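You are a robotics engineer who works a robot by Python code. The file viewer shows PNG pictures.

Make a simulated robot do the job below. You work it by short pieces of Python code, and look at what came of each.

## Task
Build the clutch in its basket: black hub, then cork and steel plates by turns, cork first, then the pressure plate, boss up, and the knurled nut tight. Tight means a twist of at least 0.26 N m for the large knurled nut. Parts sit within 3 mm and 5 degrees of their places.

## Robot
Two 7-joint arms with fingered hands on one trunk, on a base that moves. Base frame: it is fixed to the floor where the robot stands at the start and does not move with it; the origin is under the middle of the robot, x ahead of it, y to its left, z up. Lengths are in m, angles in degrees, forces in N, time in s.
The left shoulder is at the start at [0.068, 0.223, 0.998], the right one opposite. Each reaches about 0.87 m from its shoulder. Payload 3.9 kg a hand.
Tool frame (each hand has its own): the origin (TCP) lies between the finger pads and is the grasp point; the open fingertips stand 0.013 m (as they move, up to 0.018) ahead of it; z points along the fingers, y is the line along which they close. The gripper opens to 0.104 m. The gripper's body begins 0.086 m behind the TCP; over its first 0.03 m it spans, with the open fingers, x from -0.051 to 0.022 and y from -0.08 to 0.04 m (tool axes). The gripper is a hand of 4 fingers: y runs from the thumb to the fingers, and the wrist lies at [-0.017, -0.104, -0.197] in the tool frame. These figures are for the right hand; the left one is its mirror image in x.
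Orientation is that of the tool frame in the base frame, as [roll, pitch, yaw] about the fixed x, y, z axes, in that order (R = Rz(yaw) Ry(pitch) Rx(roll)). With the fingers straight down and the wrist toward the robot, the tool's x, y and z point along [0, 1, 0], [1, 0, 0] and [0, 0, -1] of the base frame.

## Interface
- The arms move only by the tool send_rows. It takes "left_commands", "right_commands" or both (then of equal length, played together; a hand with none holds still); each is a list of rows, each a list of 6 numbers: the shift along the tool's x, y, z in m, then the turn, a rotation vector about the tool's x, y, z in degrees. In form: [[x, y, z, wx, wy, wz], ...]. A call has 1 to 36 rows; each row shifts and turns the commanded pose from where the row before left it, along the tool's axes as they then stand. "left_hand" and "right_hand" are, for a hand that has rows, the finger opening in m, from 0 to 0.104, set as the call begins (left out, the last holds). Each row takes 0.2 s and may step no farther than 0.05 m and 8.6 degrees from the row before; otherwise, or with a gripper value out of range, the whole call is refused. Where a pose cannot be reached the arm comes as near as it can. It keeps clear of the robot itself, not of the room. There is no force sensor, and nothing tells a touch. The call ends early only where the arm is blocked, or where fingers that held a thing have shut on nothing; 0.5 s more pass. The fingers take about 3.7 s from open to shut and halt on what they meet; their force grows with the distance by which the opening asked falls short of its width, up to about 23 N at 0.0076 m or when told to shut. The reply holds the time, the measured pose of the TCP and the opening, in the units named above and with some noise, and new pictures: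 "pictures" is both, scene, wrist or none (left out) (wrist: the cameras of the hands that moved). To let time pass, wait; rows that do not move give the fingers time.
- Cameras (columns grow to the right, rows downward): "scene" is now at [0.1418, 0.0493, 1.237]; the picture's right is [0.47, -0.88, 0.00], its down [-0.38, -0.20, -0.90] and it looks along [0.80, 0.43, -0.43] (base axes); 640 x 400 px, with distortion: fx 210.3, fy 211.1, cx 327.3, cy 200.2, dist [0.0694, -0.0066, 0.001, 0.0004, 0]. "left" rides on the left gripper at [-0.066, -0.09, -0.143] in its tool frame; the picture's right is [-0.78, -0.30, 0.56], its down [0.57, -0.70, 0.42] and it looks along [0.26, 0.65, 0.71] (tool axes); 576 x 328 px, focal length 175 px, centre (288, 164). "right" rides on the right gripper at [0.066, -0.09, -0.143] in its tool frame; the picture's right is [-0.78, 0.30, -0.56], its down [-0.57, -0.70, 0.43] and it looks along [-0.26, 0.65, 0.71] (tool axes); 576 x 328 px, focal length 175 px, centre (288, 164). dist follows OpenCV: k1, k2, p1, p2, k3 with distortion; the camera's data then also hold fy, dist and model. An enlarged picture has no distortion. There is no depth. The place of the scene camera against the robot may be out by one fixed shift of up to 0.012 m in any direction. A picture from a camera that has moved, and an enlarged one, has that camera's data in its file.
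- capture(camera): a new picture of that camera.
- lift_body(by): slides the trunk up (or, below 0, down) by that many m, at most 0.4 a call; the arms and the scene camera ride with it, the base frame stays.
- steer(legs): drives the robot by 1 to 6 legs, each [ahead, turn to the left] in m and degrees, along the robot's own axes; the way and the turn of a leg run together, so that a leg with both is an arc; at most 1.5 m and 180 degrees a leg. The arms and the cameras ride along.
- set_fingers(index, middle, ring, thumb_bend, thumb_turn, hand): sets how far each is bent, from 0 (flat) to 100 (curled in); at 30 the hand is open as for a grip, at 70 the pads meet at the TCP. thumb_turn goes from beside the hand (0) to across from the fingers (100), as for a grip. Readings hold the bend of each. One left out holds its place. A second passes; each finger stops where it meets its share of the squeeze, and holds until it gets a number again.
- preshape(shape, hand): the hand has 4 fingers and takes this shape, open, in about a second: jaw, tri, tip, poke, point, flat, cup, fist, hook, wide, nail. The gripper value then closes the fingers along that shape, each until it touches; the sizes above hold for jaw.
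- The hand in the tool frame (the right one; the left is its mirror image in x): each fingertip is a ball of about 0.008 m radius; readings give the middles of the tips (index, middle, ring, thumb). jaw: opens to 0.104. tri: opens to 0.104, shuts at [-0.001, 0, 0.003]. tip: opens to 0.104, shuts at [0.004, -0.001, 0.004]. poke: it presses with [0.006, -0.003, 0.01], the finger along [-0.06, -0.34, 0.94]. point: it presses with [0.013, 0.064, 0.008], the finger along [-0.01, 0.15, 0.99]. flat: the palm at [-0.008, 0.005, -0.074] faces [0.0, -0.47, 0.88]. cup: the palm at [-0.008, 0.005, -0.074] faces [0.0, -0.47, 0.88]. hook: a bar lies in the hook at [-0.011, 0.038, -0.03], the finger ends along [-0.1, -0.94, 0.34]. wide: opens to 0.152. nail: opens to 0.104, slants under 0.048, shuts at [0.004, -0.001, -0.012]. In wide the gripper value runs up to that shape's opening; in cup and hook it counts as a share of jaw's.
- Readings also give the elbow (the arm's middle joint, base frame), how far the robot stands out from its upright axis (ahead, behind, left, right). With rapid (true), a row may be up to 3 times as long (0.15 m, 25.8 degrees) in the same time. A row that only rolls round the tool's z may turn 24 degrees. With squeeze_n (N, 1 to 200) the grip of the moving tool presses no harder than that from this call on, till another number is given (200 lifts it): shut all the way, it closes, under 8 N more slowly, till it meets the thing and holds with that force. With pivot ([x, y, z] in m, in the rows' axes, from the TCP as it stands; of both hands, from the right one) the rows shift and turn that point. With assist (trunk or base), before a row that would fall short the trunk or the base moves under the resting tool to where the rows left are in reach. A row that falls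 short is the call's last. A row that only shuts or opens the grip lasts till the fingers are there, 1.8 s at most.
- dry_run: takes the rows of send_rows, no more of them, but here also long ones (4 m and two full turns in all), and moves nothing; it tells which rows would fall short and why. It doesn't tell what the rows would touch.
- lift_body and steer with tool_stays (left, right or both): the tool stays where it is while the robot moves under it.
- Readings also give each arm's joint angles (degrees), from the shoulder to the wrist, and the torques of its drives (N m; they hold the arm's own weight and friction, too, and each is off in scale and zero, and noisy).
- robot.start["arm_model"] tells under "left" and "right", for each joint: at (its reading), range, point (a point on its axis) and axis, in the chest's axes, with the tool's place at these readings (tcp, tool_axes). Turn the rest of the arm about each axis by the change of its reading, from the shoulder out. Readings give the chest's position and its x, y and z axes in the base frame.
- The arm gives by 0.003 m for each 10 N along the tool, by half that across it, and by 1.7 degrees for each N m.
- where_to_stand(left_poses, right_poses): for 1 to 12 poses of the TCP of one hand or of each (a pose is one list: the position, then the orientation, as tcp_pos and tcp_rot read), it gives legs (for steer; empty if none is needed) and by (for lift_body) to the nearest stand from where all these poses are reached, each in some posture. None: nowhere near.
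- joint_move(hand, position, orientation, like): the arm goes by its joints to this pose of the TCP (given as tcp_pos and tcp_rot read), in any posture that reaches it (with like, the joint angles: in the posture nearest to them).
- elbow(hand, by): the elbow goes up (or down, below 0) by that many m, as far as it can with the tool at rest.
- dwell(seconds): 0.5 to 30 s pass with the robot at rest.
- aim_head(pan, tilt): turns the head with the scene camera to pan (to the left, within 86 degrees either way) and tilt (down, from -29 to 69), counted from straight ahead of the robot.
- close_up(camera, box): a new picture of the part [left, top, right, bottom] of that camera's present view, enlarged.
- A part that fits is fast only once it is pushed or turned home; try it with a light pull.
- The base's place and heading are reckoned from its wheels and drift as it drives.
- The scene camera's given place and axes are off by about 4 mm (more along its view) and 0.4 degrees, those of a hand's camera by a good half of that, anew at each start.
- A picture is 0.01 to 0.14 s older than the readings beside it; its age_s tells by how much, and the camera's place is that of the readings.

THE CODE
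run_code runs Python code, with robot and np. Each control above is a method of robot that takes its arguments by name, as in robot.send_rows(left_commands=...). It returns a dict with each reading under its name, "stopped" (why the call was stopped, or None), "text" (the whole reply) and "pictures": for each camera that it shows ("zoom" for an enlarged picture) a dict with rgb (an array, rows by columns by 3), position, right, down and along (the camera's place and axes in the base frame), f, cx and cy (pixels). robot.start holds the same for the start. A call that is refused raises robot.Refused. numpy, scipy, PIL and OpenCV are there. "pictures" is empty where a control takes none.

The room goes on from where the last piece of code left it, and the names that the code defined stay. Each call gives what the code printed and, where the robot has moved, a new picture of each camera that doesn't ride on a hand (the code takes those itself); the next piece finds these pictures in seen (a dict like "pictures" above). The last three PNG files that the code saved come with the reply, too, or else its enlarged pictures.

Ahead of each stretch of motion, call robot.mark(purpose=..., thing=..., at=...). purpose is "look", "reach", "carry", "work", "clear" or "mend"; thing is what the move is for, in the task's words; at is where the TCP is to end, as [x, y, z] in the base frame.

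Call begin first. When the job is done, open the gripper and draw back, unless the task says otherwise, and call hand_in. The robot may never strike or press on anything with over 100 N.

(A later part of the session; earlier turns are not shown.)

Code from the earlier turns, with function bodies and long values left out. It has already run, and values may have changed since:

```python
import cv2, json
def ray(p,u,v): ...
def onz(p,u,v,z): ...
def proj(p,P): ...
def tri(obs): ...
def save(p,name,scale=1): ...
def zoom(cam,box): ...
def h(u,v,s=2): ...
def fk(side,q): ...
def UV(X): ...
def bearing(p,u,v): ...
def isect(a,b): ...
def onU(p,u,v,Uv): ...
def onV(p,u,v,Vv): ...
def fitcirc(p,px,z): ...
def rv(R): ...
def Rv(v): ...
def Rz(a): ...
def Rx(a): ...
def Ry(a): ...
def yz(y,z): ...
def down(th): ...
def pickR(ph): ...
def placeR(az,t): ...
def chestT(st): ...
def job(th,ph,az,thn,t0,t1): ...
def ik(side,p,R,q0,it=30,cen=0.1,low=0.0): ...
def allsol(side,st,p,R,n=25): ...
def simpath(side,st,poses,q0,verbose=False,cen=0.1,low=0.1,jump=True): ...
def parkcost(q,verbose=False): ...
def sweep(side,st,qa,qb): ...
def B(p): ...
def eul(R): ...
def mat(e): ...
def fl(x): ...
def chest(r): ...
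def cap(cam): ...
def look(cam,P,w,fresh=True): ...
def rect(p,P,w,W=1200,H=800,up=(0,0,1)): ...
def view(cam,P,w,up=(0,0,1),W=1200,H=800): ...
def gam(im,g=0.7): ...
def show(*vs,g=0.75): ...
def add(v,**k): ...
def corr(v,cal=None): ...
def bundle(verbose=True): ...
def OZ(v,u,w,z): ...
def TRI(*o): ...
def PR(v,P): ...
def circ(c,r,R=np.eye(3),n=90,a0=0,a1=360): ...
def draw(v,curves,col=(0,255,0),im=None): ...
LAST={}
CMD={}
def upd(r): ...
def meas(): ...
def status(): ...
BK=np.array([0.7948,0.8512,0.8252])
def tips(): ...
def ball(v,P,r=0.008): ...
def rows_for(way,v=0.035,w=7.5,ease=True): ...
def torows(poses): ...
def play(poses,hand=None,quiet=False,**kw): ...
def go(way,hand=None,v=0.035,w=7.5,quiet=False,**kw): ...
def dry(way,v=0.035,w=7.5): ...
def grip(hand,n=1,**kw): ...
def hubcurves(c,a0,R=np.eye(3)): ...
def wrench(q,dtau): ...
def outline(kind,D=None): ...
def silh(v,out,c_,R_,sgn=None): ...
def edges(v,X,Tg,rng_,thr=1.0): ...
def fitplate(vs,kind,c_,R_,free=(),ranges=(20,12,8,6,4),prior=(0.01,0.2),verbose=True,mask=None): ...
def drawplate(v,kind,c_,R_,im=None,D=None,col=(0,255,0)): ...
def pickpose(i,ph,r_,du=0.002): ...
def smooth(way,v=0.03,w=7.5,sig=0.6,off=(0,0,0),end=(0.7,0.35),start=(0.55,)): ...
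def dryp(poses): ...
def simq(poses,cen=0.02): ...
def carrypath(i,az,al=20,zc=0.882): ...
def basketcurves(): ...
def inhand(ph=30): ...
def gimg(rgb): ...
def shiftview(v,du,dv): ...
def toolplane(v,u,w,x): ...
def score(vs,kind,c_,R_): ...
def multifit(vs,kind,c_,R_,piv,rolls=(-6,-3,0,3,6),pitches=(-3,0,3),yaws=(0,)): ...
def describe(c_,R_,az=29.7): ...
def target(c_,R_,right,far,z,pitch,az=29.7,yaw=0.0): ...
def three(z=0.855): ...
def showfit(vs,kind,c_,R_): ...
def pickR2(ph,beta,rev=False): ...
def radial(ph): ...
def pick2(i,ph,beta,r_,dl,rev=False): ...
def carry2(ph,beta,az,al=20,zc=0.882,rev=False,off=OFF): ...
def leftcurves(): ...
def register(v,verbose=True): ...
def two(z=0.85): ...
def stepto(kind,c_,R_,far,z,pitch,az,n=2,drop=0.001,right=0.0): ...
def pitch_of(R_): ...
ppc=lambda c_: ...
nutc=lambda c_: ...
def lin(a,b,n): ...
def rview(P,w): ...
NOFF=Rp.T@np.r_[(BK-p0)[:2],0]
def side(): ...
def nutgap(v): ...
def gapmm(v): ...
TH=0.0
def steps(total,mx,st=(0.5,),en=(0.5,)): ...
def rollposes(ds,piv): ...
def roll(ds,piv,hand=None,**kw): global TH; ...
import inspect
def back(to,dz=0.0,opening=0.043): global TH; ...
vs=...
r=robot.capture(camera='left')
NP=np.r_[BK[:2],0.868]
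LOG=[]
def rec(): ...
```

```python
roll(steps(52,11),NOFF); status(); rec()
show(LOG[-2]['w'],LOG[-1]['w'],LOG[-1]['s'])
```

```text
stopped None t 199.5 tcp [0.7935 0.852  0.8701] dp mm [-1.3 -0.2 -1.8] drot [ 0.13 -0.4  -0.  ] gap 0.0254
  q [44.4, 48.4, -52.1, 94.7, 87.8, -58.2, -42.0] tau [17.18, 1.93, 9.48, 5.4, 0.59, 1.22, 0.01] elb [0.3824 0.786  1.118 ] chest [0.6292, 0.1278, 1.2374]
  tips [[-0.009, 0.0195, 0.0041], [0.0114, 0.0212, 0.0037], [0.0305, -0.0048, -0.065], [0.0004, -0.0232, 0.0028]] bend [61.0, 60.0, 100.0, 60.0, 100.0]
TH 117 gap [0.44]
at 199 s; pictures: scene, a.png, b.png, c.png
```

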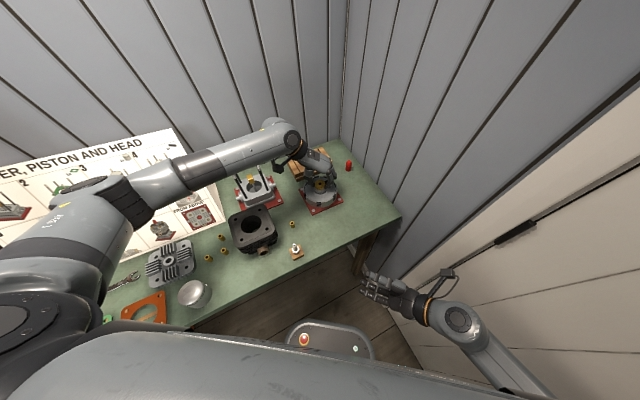

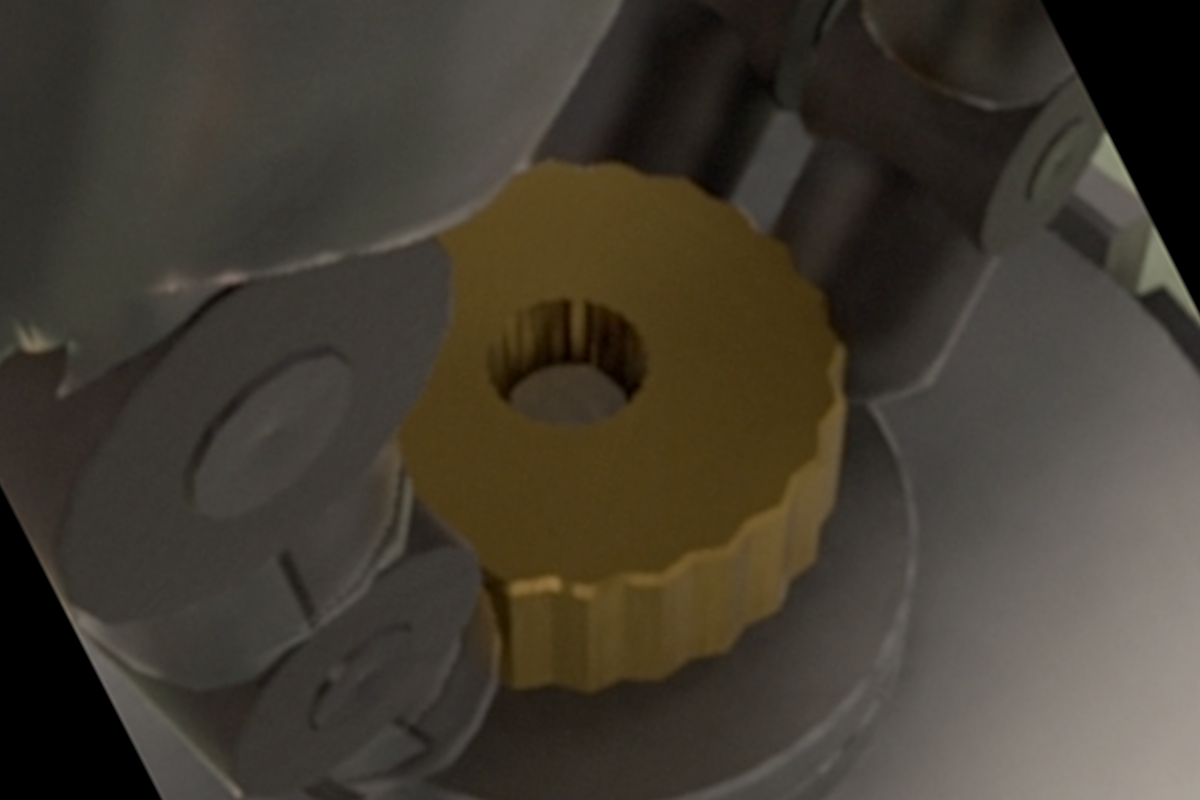

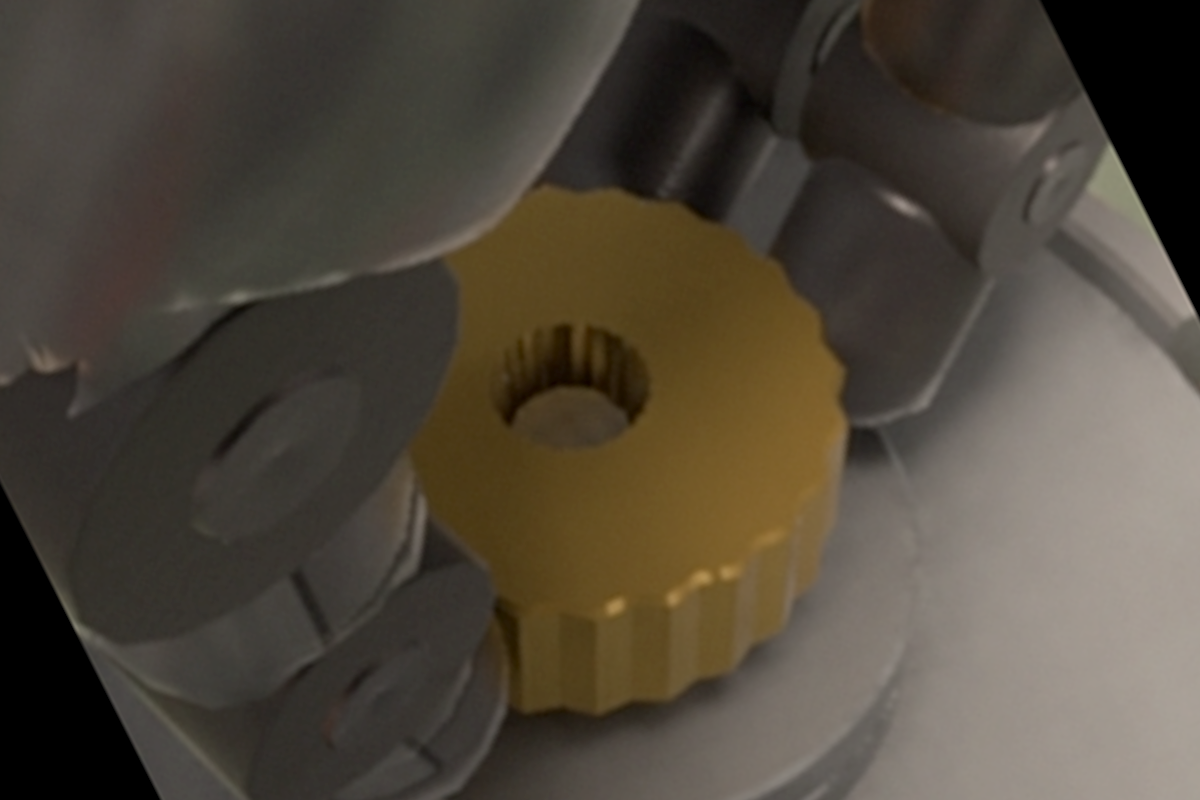

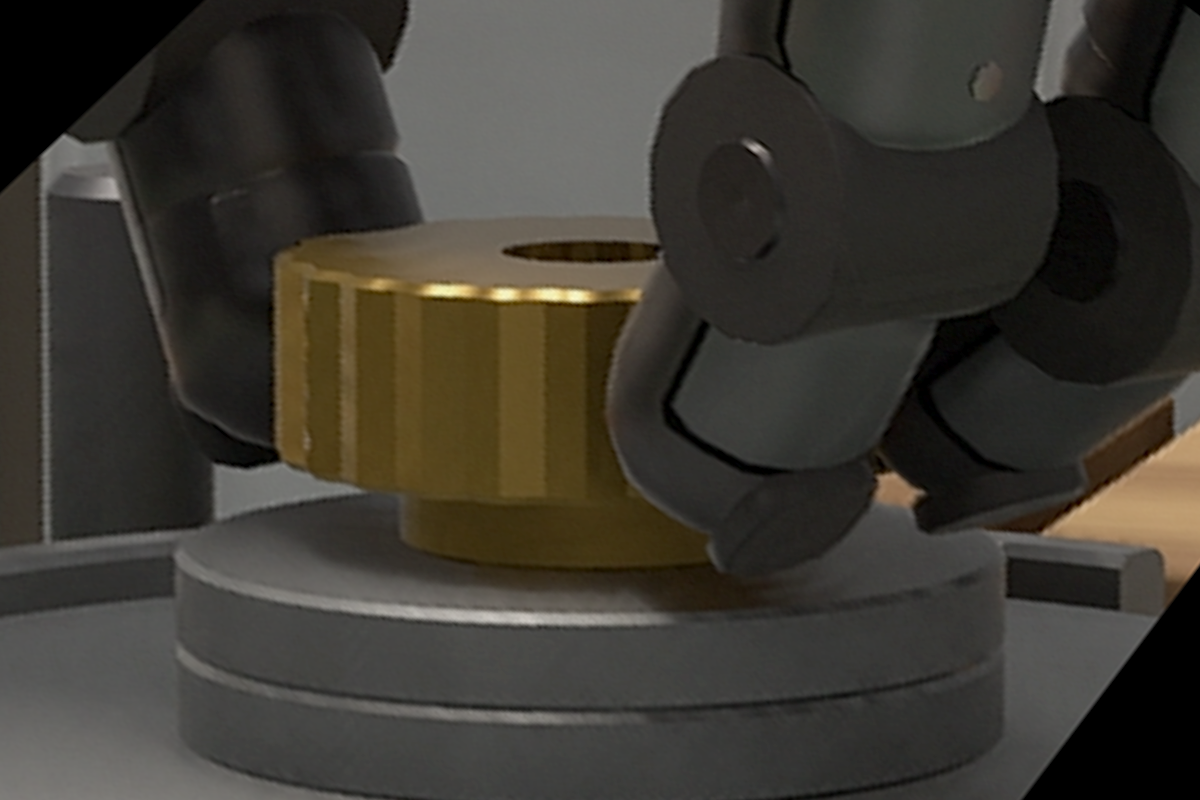

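```python
roll(steps(63,10),NOFF); status(); rec()
show(LOG[-2]['w'],LOG[-1]['w'],LOG[-1]['s'])
```

```text
stopped None t 201.4 tcp [0.7942 0.8523 0.8709] dp mm [-0.  -0.2 -1. ] drot [-0.1 -0.5  0.4] gap 0.0255
  q [61.7, 28.8, -57.1, 59.6, 101.9, -96.3, -106.5] tau [20.26, 2.21, 7.68, 4.42, 1.05, -0.1, -0.27] elb [0.5108 0.7815 1.1383] chest [0.6296, 0.1278, 1.2377]
  tips [[-0.0084, 0.0211, 0.0037], [0.0109, 0.0202, 0.0041], [0.0305, -0.0048, -0.065], [-0.0021, -0.0228, 0.0032]] bend [60.0, 61.0, 100.0, 60.0, 100.0]
TH 180 gap [-0.09]
at 201 s; pictures: scene, a.png, b.png, c.png
```

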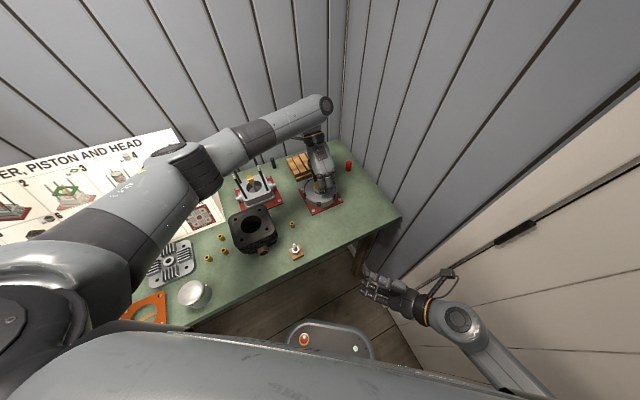

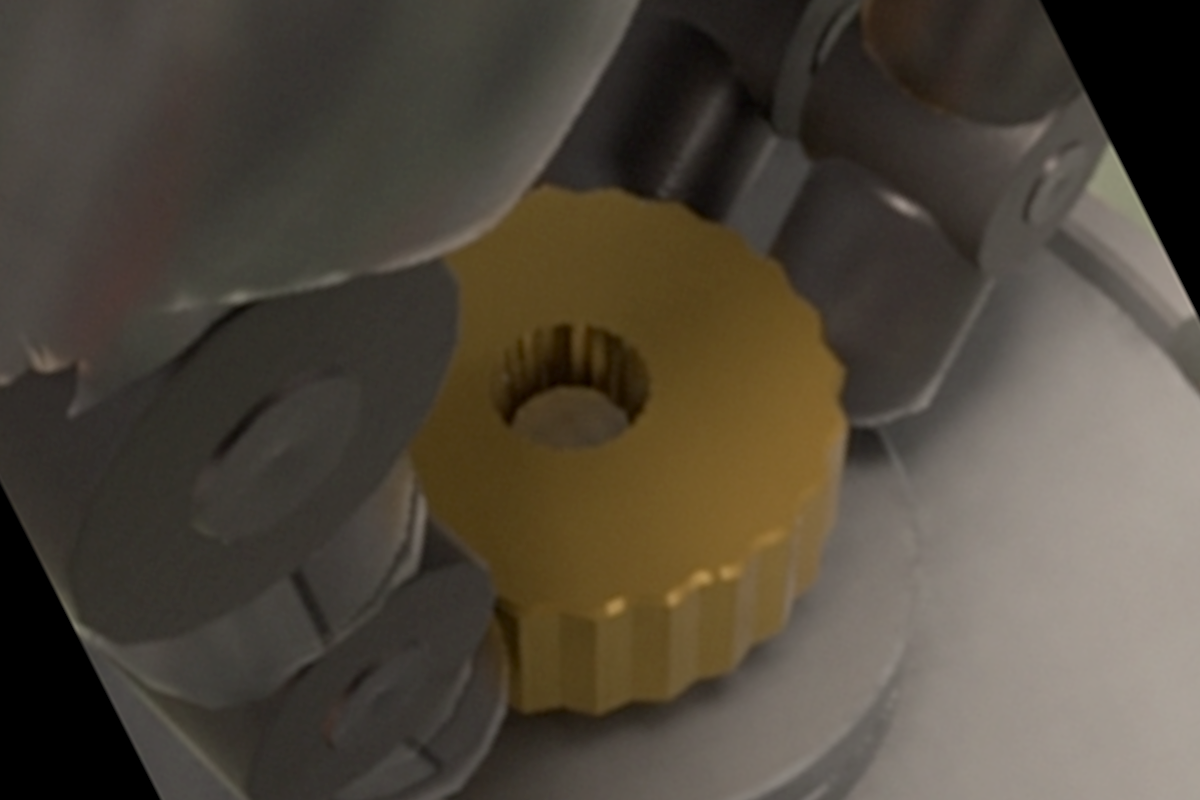

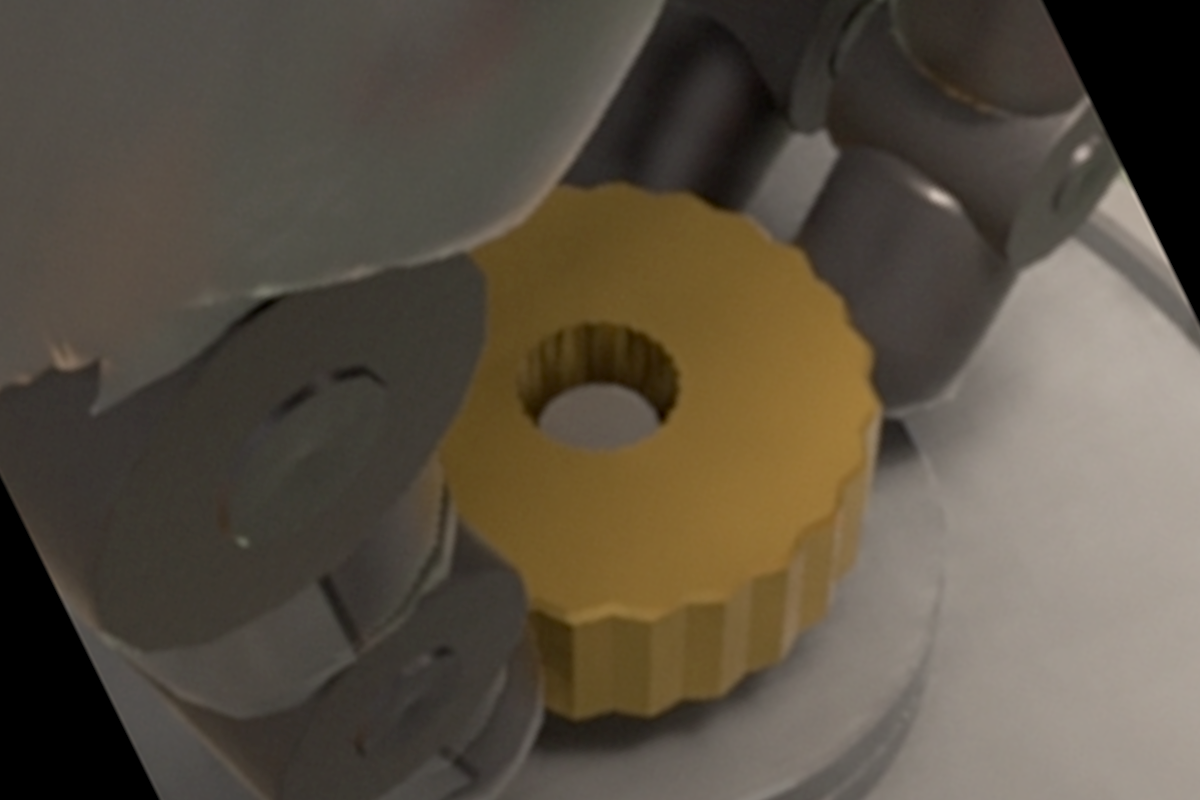

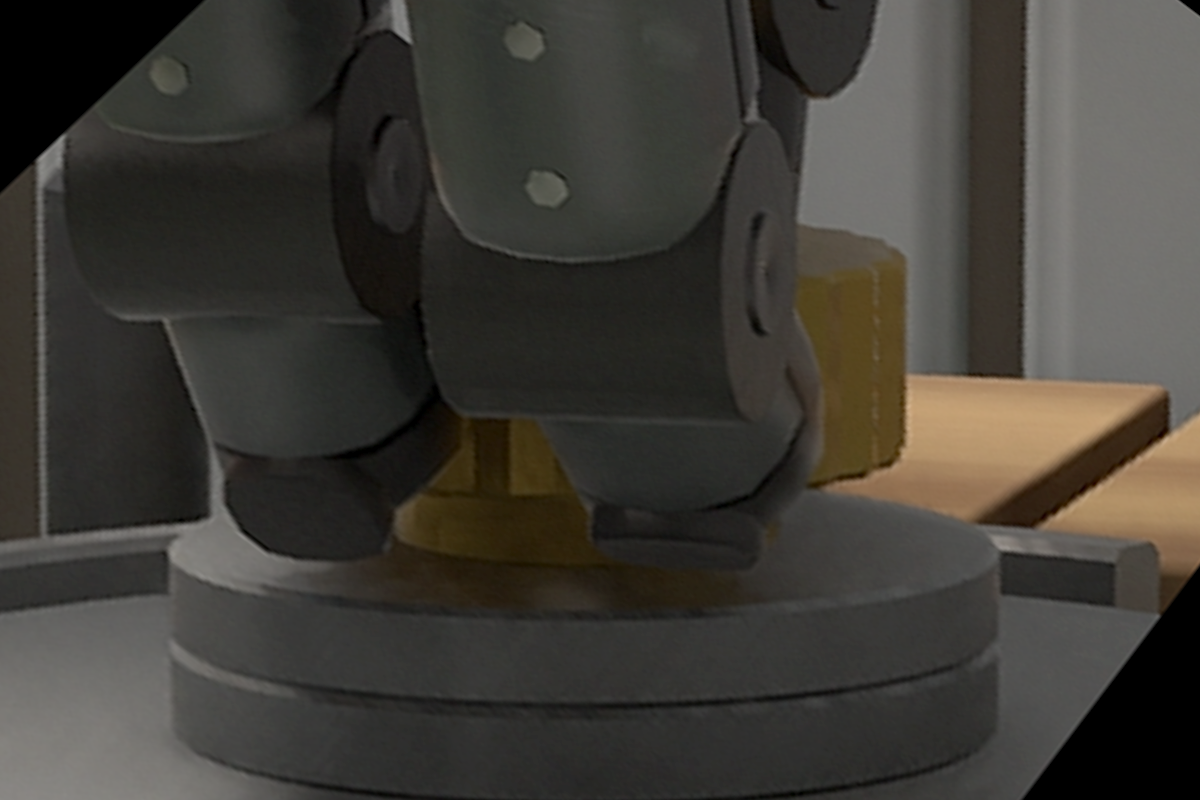

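```python
r=robot.dry_run(left_commands=[[0,0,0,0,0,5.0]]*8); print(r['text'])
for l in LOG: print(l['th'],l['last']['left_joint torques'])
```

```text
every row is in reach
left fingertips at the last pose, as now bent (base frame): [[1.011, 0.534, 0.867], [1.022, 0.518, 0.867], [1.052, 0.513, 0.936], [1.052, 0.551, 0.868]]
-15.0 [13.5, -1.08, 4.75, 6.56, -1.36, 0.02, -0.09]
64.99999999999999 [13.91, 2.31, 8.17, 6.36, -0.86, 1.72, 0.13]
116.99999999999999 [17.18, 1.93, 9.48, 5.4, 0.59, 1.22, 0.01]
180.0 [20.26, 2.21, 7.68, 4.42, 1.05, -0.1, -0.27]
at 201 s; pictures: scene
```

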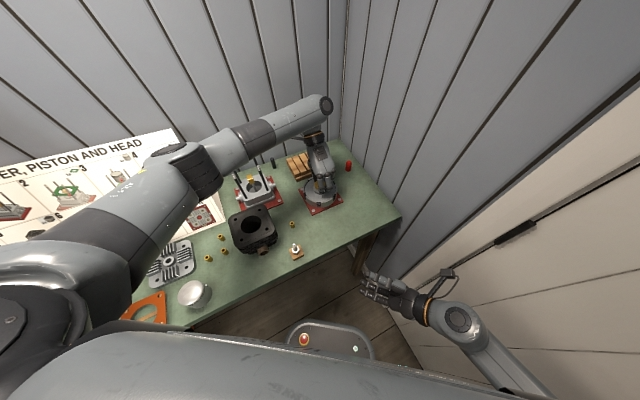

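```python
from scipy.ndimage import map_coordinates
def knurl(v,verbose=False):
    im=cv2.GaussianBlur(v['rgb'].astype(np.float32),(0,0),1.5);y=(im[...,0]-im[...,2])/(im.sum(-1)/3+15)
    cam=UV(v['position']);a0=np.arctan2(cam[1]-BK[1],cam[0]-BK[0])
    res=[]
    for z,(lo,hi) in ((0.860,(-5,62)),(0.8715,(105,180))):
        an=a0+np.radians(np.arange(lo,hi,0.5));rr=np.arange(0.014,0.023,0.00005)
        P=np.stack([BK[0]+np.cos(an)[:,None]*rr,BK[1]+np.sin(an)[:,None]*rr,np.full((len(an),len(rr)),z)],-1)
        uv=proj(v,P.reshape(-1,3));uv=np.array(uv)[:,:2] if np.ndim(uv)==2 else uv
        s=map_coordinates(y,[uv[:,1],uv[:,0]],order=1).reshape(len(an),-1)
        e=rr[np.argmin(np.gradient(s,axis=1),1)]
        A=np.c_[np.ones_like(an),np.cos(an),np.sin(an),np.cos(24*an),np.sin(24*an)]
        w=np.ones(len(an))
        for it in range(5):
            x=np.linalg.lstsq(A*w[:,None],e*w,rcond=None)[0];r_=e-A@x;w=1/np.sqrt(1+(r_/0.00015)**2)
        # fixed radius for centre
        pts=np.c_[np.cos(an)*e,np.sin(an)*e];res.append((pts,w))
    from scipy.optimize import least_squares
    pts=np.r_[res[0][0],res[1][0]];w=np.r_[res[0][1],res[1][1]];sg=np.r_[np.ones(len(res[0][1])),-np.ones(len(res[1][1]))]
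    d0=np.array([np.cos(a0),np.sin(a0)])
    def f(x):
        d=pts-x[:2]*1e-3-sg[:,None]*d0*x[5]*1e-3;a=np.arctan2(d[:,1],d[:,0]);return (np.hypot(*d.T)*1e3-x[2]-x[3]*np.cos(24*a)-x[4]*np.sin(24*a))*w
    x0=least_squares(lambda x:f(np.r_[x[:3],0,0,x[3]]),[0,0,18,0]).x
    s=least_squares(f,np.r_[x0[:3],0,0,x0[3]]);x=s.x
    ph=(-np.degrees(np.arctan2(x[4],x[3]))/24)%15
    if verbose: print('centre',x[:2].round(2),'r',x[2].round(2),'amp',np.hypot(x[3],x[4]).round(2),'rms',np.sqrt(np.mean(s.fun**2)).round(3),'dz',x[5].round(2))
    return ph
for l in LOG:
    ph=knurl(l['w'],True);print(round(l['th']),'cw phase',round(ph,1),'rel hand',round((ph-l['th'])%15,1))
```

```text
centre [0. 0.] r 14.0 amp 0.0 rms 0.0 dz -0.0
-15 cw phase 0.0 rel hand 0.0
centre [ 0. -0.] r 14.0 amp 0.0 rms 0.0 dz -0.0
65 cw phase 0.0 rel hand 10.0
centre [0. 0.] r 14.0 amp 0.0 rms 0.0 dz 0.0
117 cw phase 0.0 rel hand 3.0
centre [ 0. -0.] r 14.0 amp 0.0 rms 0.0 dz -0.0
180 cw phase 0.0 rel hand 0.0
at 201 s; pictures: none, as the robot has not moved
```

```python
src=inspect.getsource(knurl).replace("proj(v,P.reshape(-1,3))","proj(v,P.reshape(-1,3)@MB.T)")
MB=np.stack([B(e) for e in np.eye(3)],1)
exec(src)
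for l in LOG:
    ph=knurl(l['w'],True);print(round(l['th']),'cw phase',round(ph,1),'rel hand',round((ph-l['th'])%15,1))
```

```text
centre [-2.23  0.9 ] r 18.4 amp 0.23 rms 0.095 dz -0.18
-15 cw phase 2.8 rel hand 2.8
centre [-1.82  1.39] r 18.03 amp 0.25 rms 0.136 dz 0.22
65 cw phase 9.5 rel hand 4.5
centre [-2.1   2.29] r 18.3 amp 0.12 rms 0.117 dz -0.17
117 cw phase 13.9 rel hand 1.9
centre [-0.85  1.45] r 17.96 amp 0.22 rms 0.138 dz 0.33
180 cw phase 12.4 rel hand 12.4
at 201 s; pictures: none, as the robot has not moved
```

```python
def phase(n=3):
    return np.round([knurl(view('left',NP,0.08)) for _ in range(n)],1)
print('before',phase())
roll([2.5,2.5,2.5,2.5],NOFF); status(); rec()
print('after',phase())
show(LOG[-1]['w'],LOG[-2]['s'],LOG[-1]['s'])
```

```text
before [12.2 12.4 12.2]
stopped None t 202.5 tcp [0.7954 0.8525 0.8712] dp mm [ 1.3 -0.1 -0.7] drot [ 0.05 -0.31  0.4 ] gap 0.0255
  q [64.1, 25.4, -58.8, 55.2, 100.1, -100.9, -115.5] tau [19.64, 2.52, 6.6, 4.13, 0.82, -0.61, -0.17] elb [0.5315 0.778  1.1457] chest [0.6296, 0.1292, 1.2376]
  tips [[-0.0084, 0.0211, 0.0037], [0.0103, 0.0187, 0.0035], [0.0305, -0.0048, -0.065], [0.0033, -0.0225, 0.0017]] bend [60.0, 61.0, 100.0, 60.0, 100.0]
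TH 190 gap [-0.04]
after [5.3 5.5 5.6]
at 203 s; pictures: scene, a.png, b.png, c.png
```

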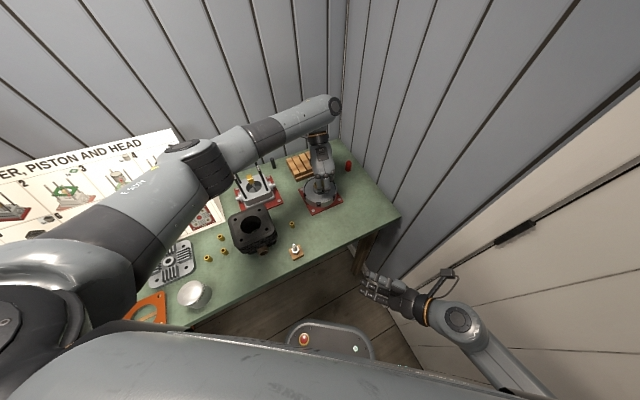

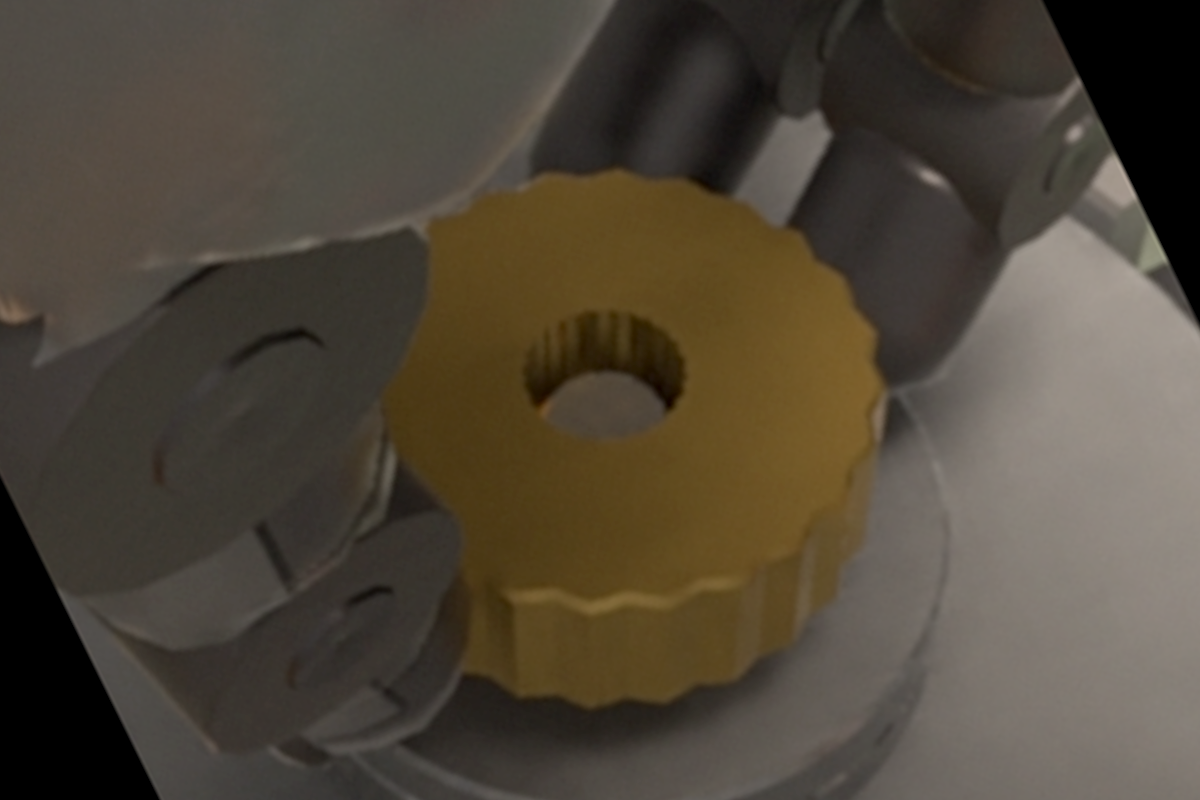

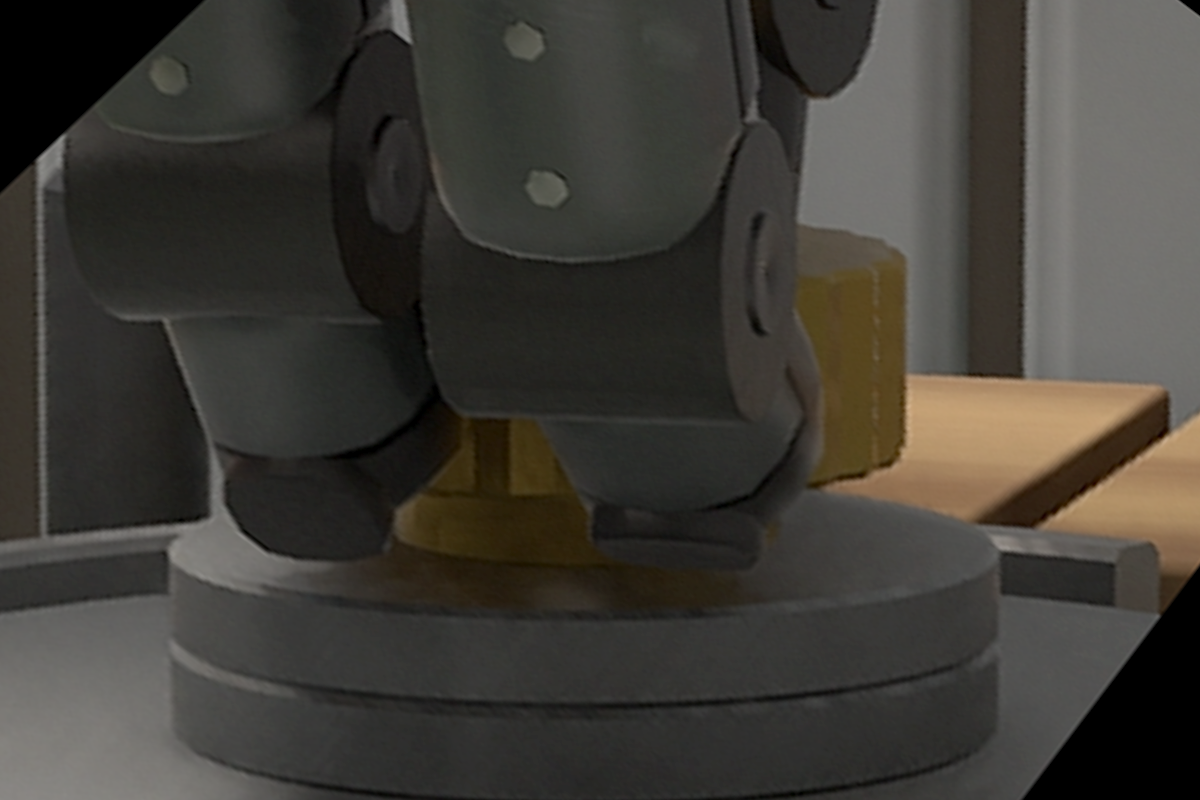

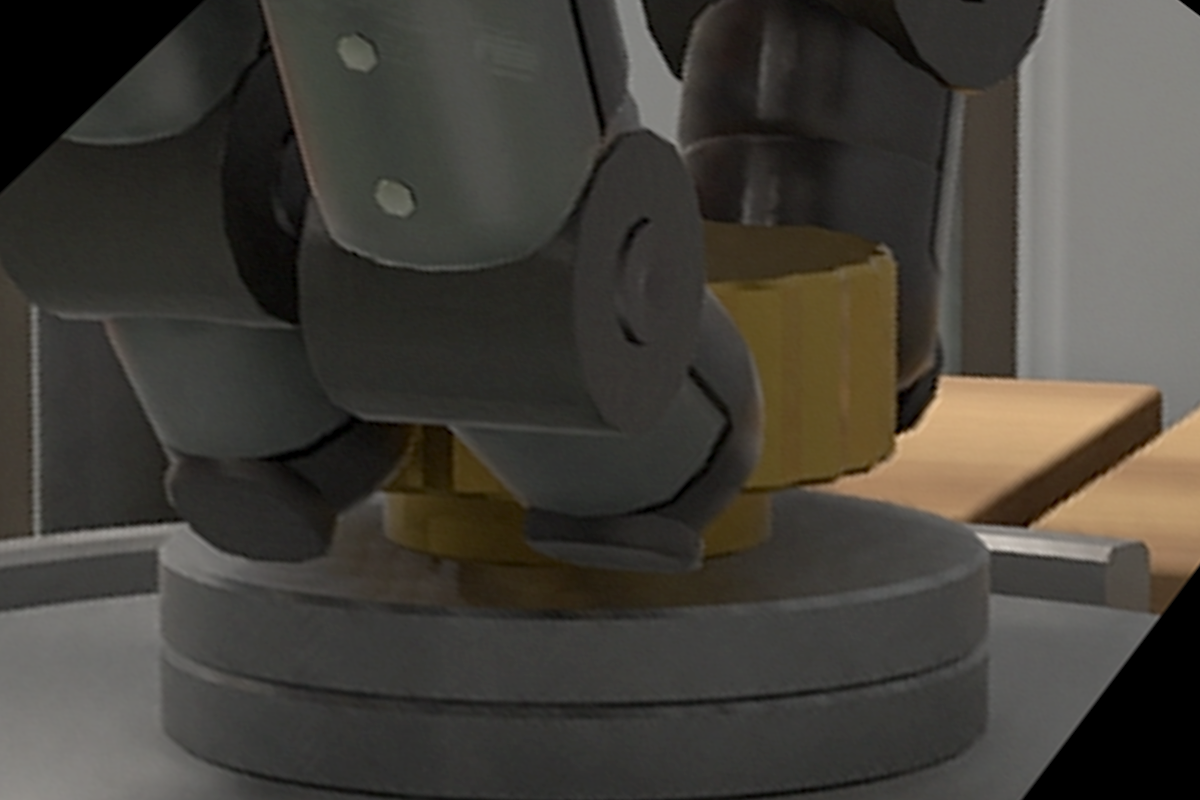

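```python
D=[('175 free',[64.8,32.8,-64.1,62.3,109.4,-90.4,-103.0],[19.4,1.76,8.03,2.93,0.96,0.56,-0.28]),
('180 free',[65.9,30.9,-64.8,59.5,109.1,-93.0,-107.5],[20.32,2.09,8.45,3.39,1.13,0.24,-0.11]),
('180 free',[65.0,30.4,-63.2,59.5,107.5,-93.9,-107.4],[21.29,2.58,8.5,2.97,0.62,0.32,-0.17]),
('180 free',[63.5,29.8,-60.5,59.5,105.1,-95.0,-107.4],[20.91,3.99,8.22,3.33,0.43,0.42,-0.19]),
('180 free',[63.3,29.6,-60.0,59.5,104.4,-95.0,-107.2],[21.18,2.18,8.56,3.38,0.76,0.56,-0.22]),
('180 free',[62.0,29.4,-58.1,60.1,102.8,-95.7,-106.9],[21.84,3.56,8.48,3.2,0.3,0.29,-0.18]),
('180 free',[61.2,28.6,-56.2,59.7,101.1,-96.7,-106.6],[20.43,1.77,7.53,4.02,0.88,0.16,-0.14]),
('-15 open',[38.0,24.5,-57.0,95.2,9.7,-106.8,107.2],[14.52,1.09,6.19,4.63,-1.52,-0.14,-0.09]),
('-15 grip',[38.0,24.6,-57.1,95.1,9.7,-106.6,107.0],[14.21,1.03,6.36,5.65,-1.42,-0.07,-0.03])]
def mz(q,tau):
    t,R,P,A=fk('left',np.array(q));t=t+R[:,2]*0.004
    Jv=np.cross(A,t-P)[4:];u=np.linalg.svd(Jv)[0][:,2];k=u@(A[4:]@R[:,2])
    return float(u@np.array(tau)[4:]/k),np.round(u/k,2),np.round(np.linalg.svd(Jv)[1][2],4)
for n,q,t in D: print(n,mz(q,t))
for l in LOG: print(round(l['th']),mz(l['last']['left_joint angles'],l['last']['left_joint torques']))
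print(LAST['text'])
```

```text
175 free (0.23301143203843977, array([ 0.04, -0.2 , -1.11]), np.float64(0.002))
180 free (0.09772344999334201, array([ 0.02, -0.2 , -1.11]), np.float64(0.0012))
180 free (0.1372071244560906, array([ 0.02, -0.2 , -1.11]), np.float64(0.0012))
180 free (0.13480590048867877, array([ 0.02, -0.2 , -1.11]), np.float64(0.0012))
180 free (0.14736829754656208, array([ 0.02, -0.2 , -1.11]), np.float64(0.0012))
180 free (0.14769860788697933, array([ 0.02, -0.2 , -1.11]), np.float64(0.0013))
180 free (0.14420228179764627, array([ 0.02, -0.2 , -1.11]), np.float64(0.0013))
-15 open (0.2870969639843766, array([-0.14,  0.16, -1.15]), np.float64(0.0072))
-15 grip (0.21482781926720718, array([-0.13,  0.16, -1.15]), np.float64(0.0072))
-15 (0.25119084951669085, array([-0.11,  0.18, -1.14]), np.float64(0.0057))
65 (0.04956803851786517, array([ 0.13,  0.18, -1.18]), np.float64(0.0062))
117 (0.062160082240245045, array([ 0.21, -0.04, -1.24]), np.float64(0.0099))
180 (0.34555018298888396, array([ 0.02, -0.2 , -1.11]), np.float64(0.0014))
190 (0.31033203771233525, array([-0.  , -0.2 , -1.11]), np.float64(0.0002))
t: 202.5
left_tcp_pos: [1.0344, 0.5381, 0.8712]
left_tcp_rot: [-179.9, -0.3, -29.1]
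left_finger_gap: 0.0255
left_shape: tri
left_bend: [60.0, 61.0, 100.0, 60.0, 100.0]
left_fingertips: [[-0.0084, 0.0211, 0.0037], [0.0103, 0.0187, 0.0035], [0.0305, -0.0048, -0.065], [0.0033, -0.0225, 0.0017]]
left_joint angles: [64.1, 25.4, -58.8, 55.2, 100.1, -100.9, -115.5]
left_joint torques: [19.64, 2.52, 6.6, 4.13, 0.82, -0.61, -0.17]
left_elbow: [0.7607, 0.556, 1.1457]
right_tcp_pos: [0.9203, 0.2411, 0.8223]
right_tcp_rot: [-91.3, -9.4, 18.5]
right_finger_gap: 0.1036
right_shape: jaw
right_bend: [30.0, 30.0, 30.0, 30.0, 98.0]
right_fingertips: [[0.0122, 0.0588, 0.0026], [-0.0109, 0.0594, 0.0038], [-0.0349, 0.0603, -0.0002], [0.0002, -0.0594, 0.0013]]
right_joint angles: [-32.2, 48.7, -26.3, 114.1, -91.6, 31.1, -94.6]
right_joint torques: [1.31, 5.95, 2.34, 5.16, 1.1, 0.05, -0.25]
right_elbow: [0.8326, -0.2437, 1.0629]
left joints allow a turn about the tool's z of: [70.0, -220.0]
trunk travel left (down, up): [-0.69, 0.25]
robot x, y, heading: [0.6342, 0.1293, 35.8]
stands out: [0.728, 0.244, 0.345, 0.503]
chest position: [0.6296, 0.1292, 1.2376]
chest axes: [[0.8106, 0.5856, -0.0011], [-0.5856, 0.8106, 0.0], [0.0009, 0.0007, 1.0]]
head pan, tilt: [8.0, 56.1]
at 203 s; pictures: none, as the robot has not moved
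```

```python
def tw(): return round(mz(LAST['left_joint angles'],LAST['left_joint torques'])[0],3)
roll([3,3,3,3],NOFF); status(); rec()
print('after',phase(),'twist',tw())
show(LOG[-1]['w'],LOG[-1]['s'])
```

```text
stopped None t 203.7 tcp [0.7964 0.8513 0.8703] dp mm [ 2.3 -1.5 -1.6] drot [ 0.05 -0.67  0.2 ] gap 0.0254
  q [66.4, 21.5, -61.0, 50.5, 97.7, -105.5, -126.5] tau [19.08, 4.36, 5.35, 2.68, -0.05, -1.47, -0.16] elb [0.5529 0.7657 1.1483] chest [0.6295, 0.1288, 1.2376]
  tips [[-0.009, 0.0222, 0.0045], [0.0111, 0.0191, 0.0031], [0.0305, -0.0048, -0.065], [0.0005, -0.0235, 0.0015]] bend [59.0, 62.0, 100.0, 60.0, 100.0]
TH 202 gap [-0.09]
after [7.8 8.2 7.7] twist 0.473
at 204 s; pictures: scene, a.png, b.png
```

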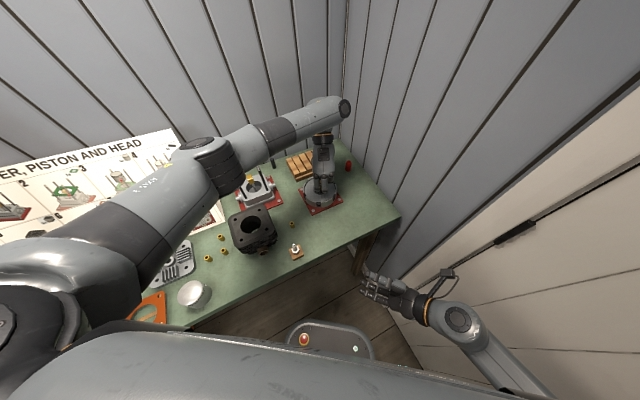

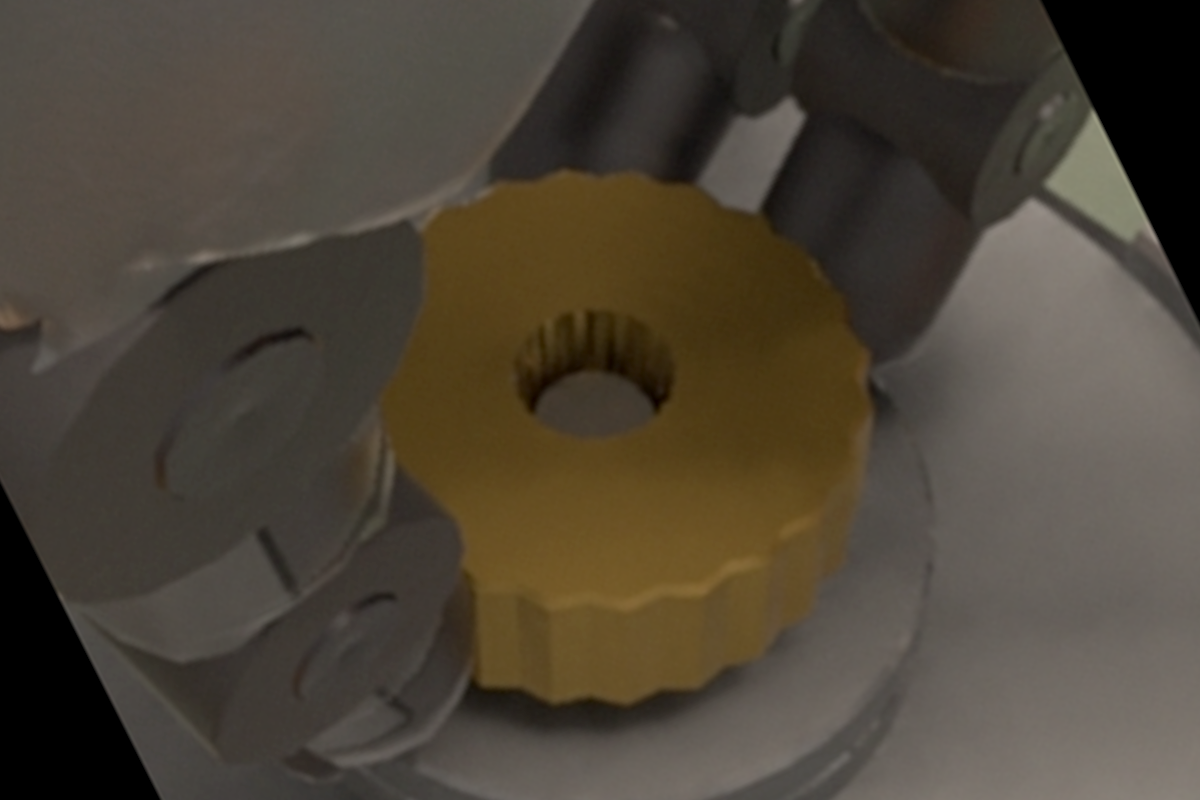

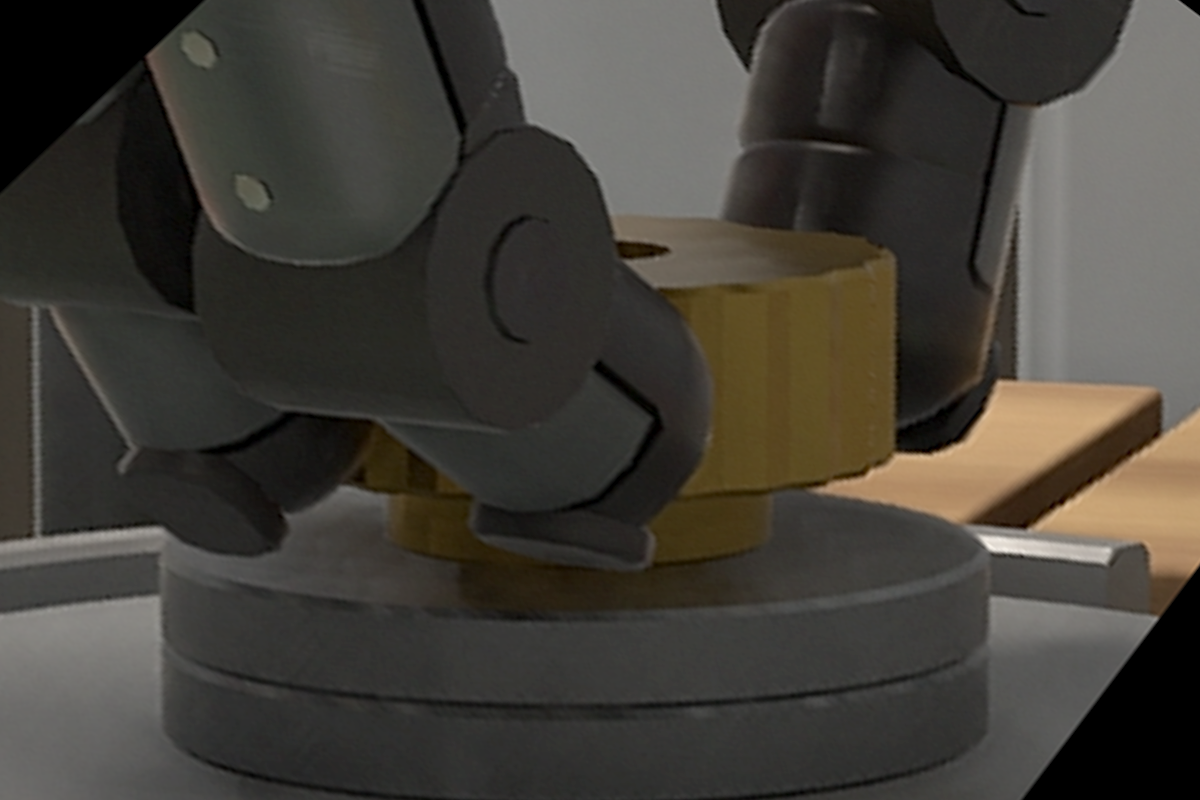

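```python
roll([2.5]*4,NOFF); status(); rec()
print('after',phase(),'twist',tw())
T1=[LAST['left_joint torques']]
for i in range(2):
    upd(robot.dwell(seconds=0.5));T1.append(LAST['left_joint torques']);print(T1[-1],tw(),LAST['left_fingertips'])
show(LOG[-1]['w'],LOG[-1]['s'])
```

```text
stopped None t 204.7 tcp [0.7966 0.8511 0.8702] dp mm [ 2.5 -1.7 -1.7] drot [-0.18 -0.48  0.5 ] gap 0.0255
  q [68.1, 18.6, -63.1, 47.2, 95.2, -108.7, -135.4] tau [19.34, 4.97, 4.77, 2.19, -0.61, -1.39, -0.22] elb [0.5678 0.7618 1.154 ] chest [0.6296, 0.1281, 1.2371]
  tips [[-0.0091, 0.0231, 0.004], [0.0111, 0.0191, 0.0031], [0.0305, -0.0048, -0.065], [0.0002, -0.022, 0.0018]] bend [59.0, 62.0, 100.0, 60.0, 100.0]
TH 212 gap [-0.09]
after [0.7 0.8 1.1] twist 0.553
[18.99, 4.88, 5.34, 2.05, -0.51, -1.41, -0.15] 0.47 [[-0.0091, 0.0231, 0.004], [0.0111, 0.0191, 0.0031], [0.0305, -0.0048, -0.065], [0.0002, -0.022, 0.0018]]
[19.04, 5.03, 5.19, 2.11, -0.52, -1.45, -0.19] 0.523 [[-0.0091, 0.0231, 0.004], [0.0111, 0.0191, 0.0031], [0.0305, -0.0048, -0.065], [0.0002, -0.022, 0.0018]]
at 206 s; pictures: scene, a.png, b.png
```

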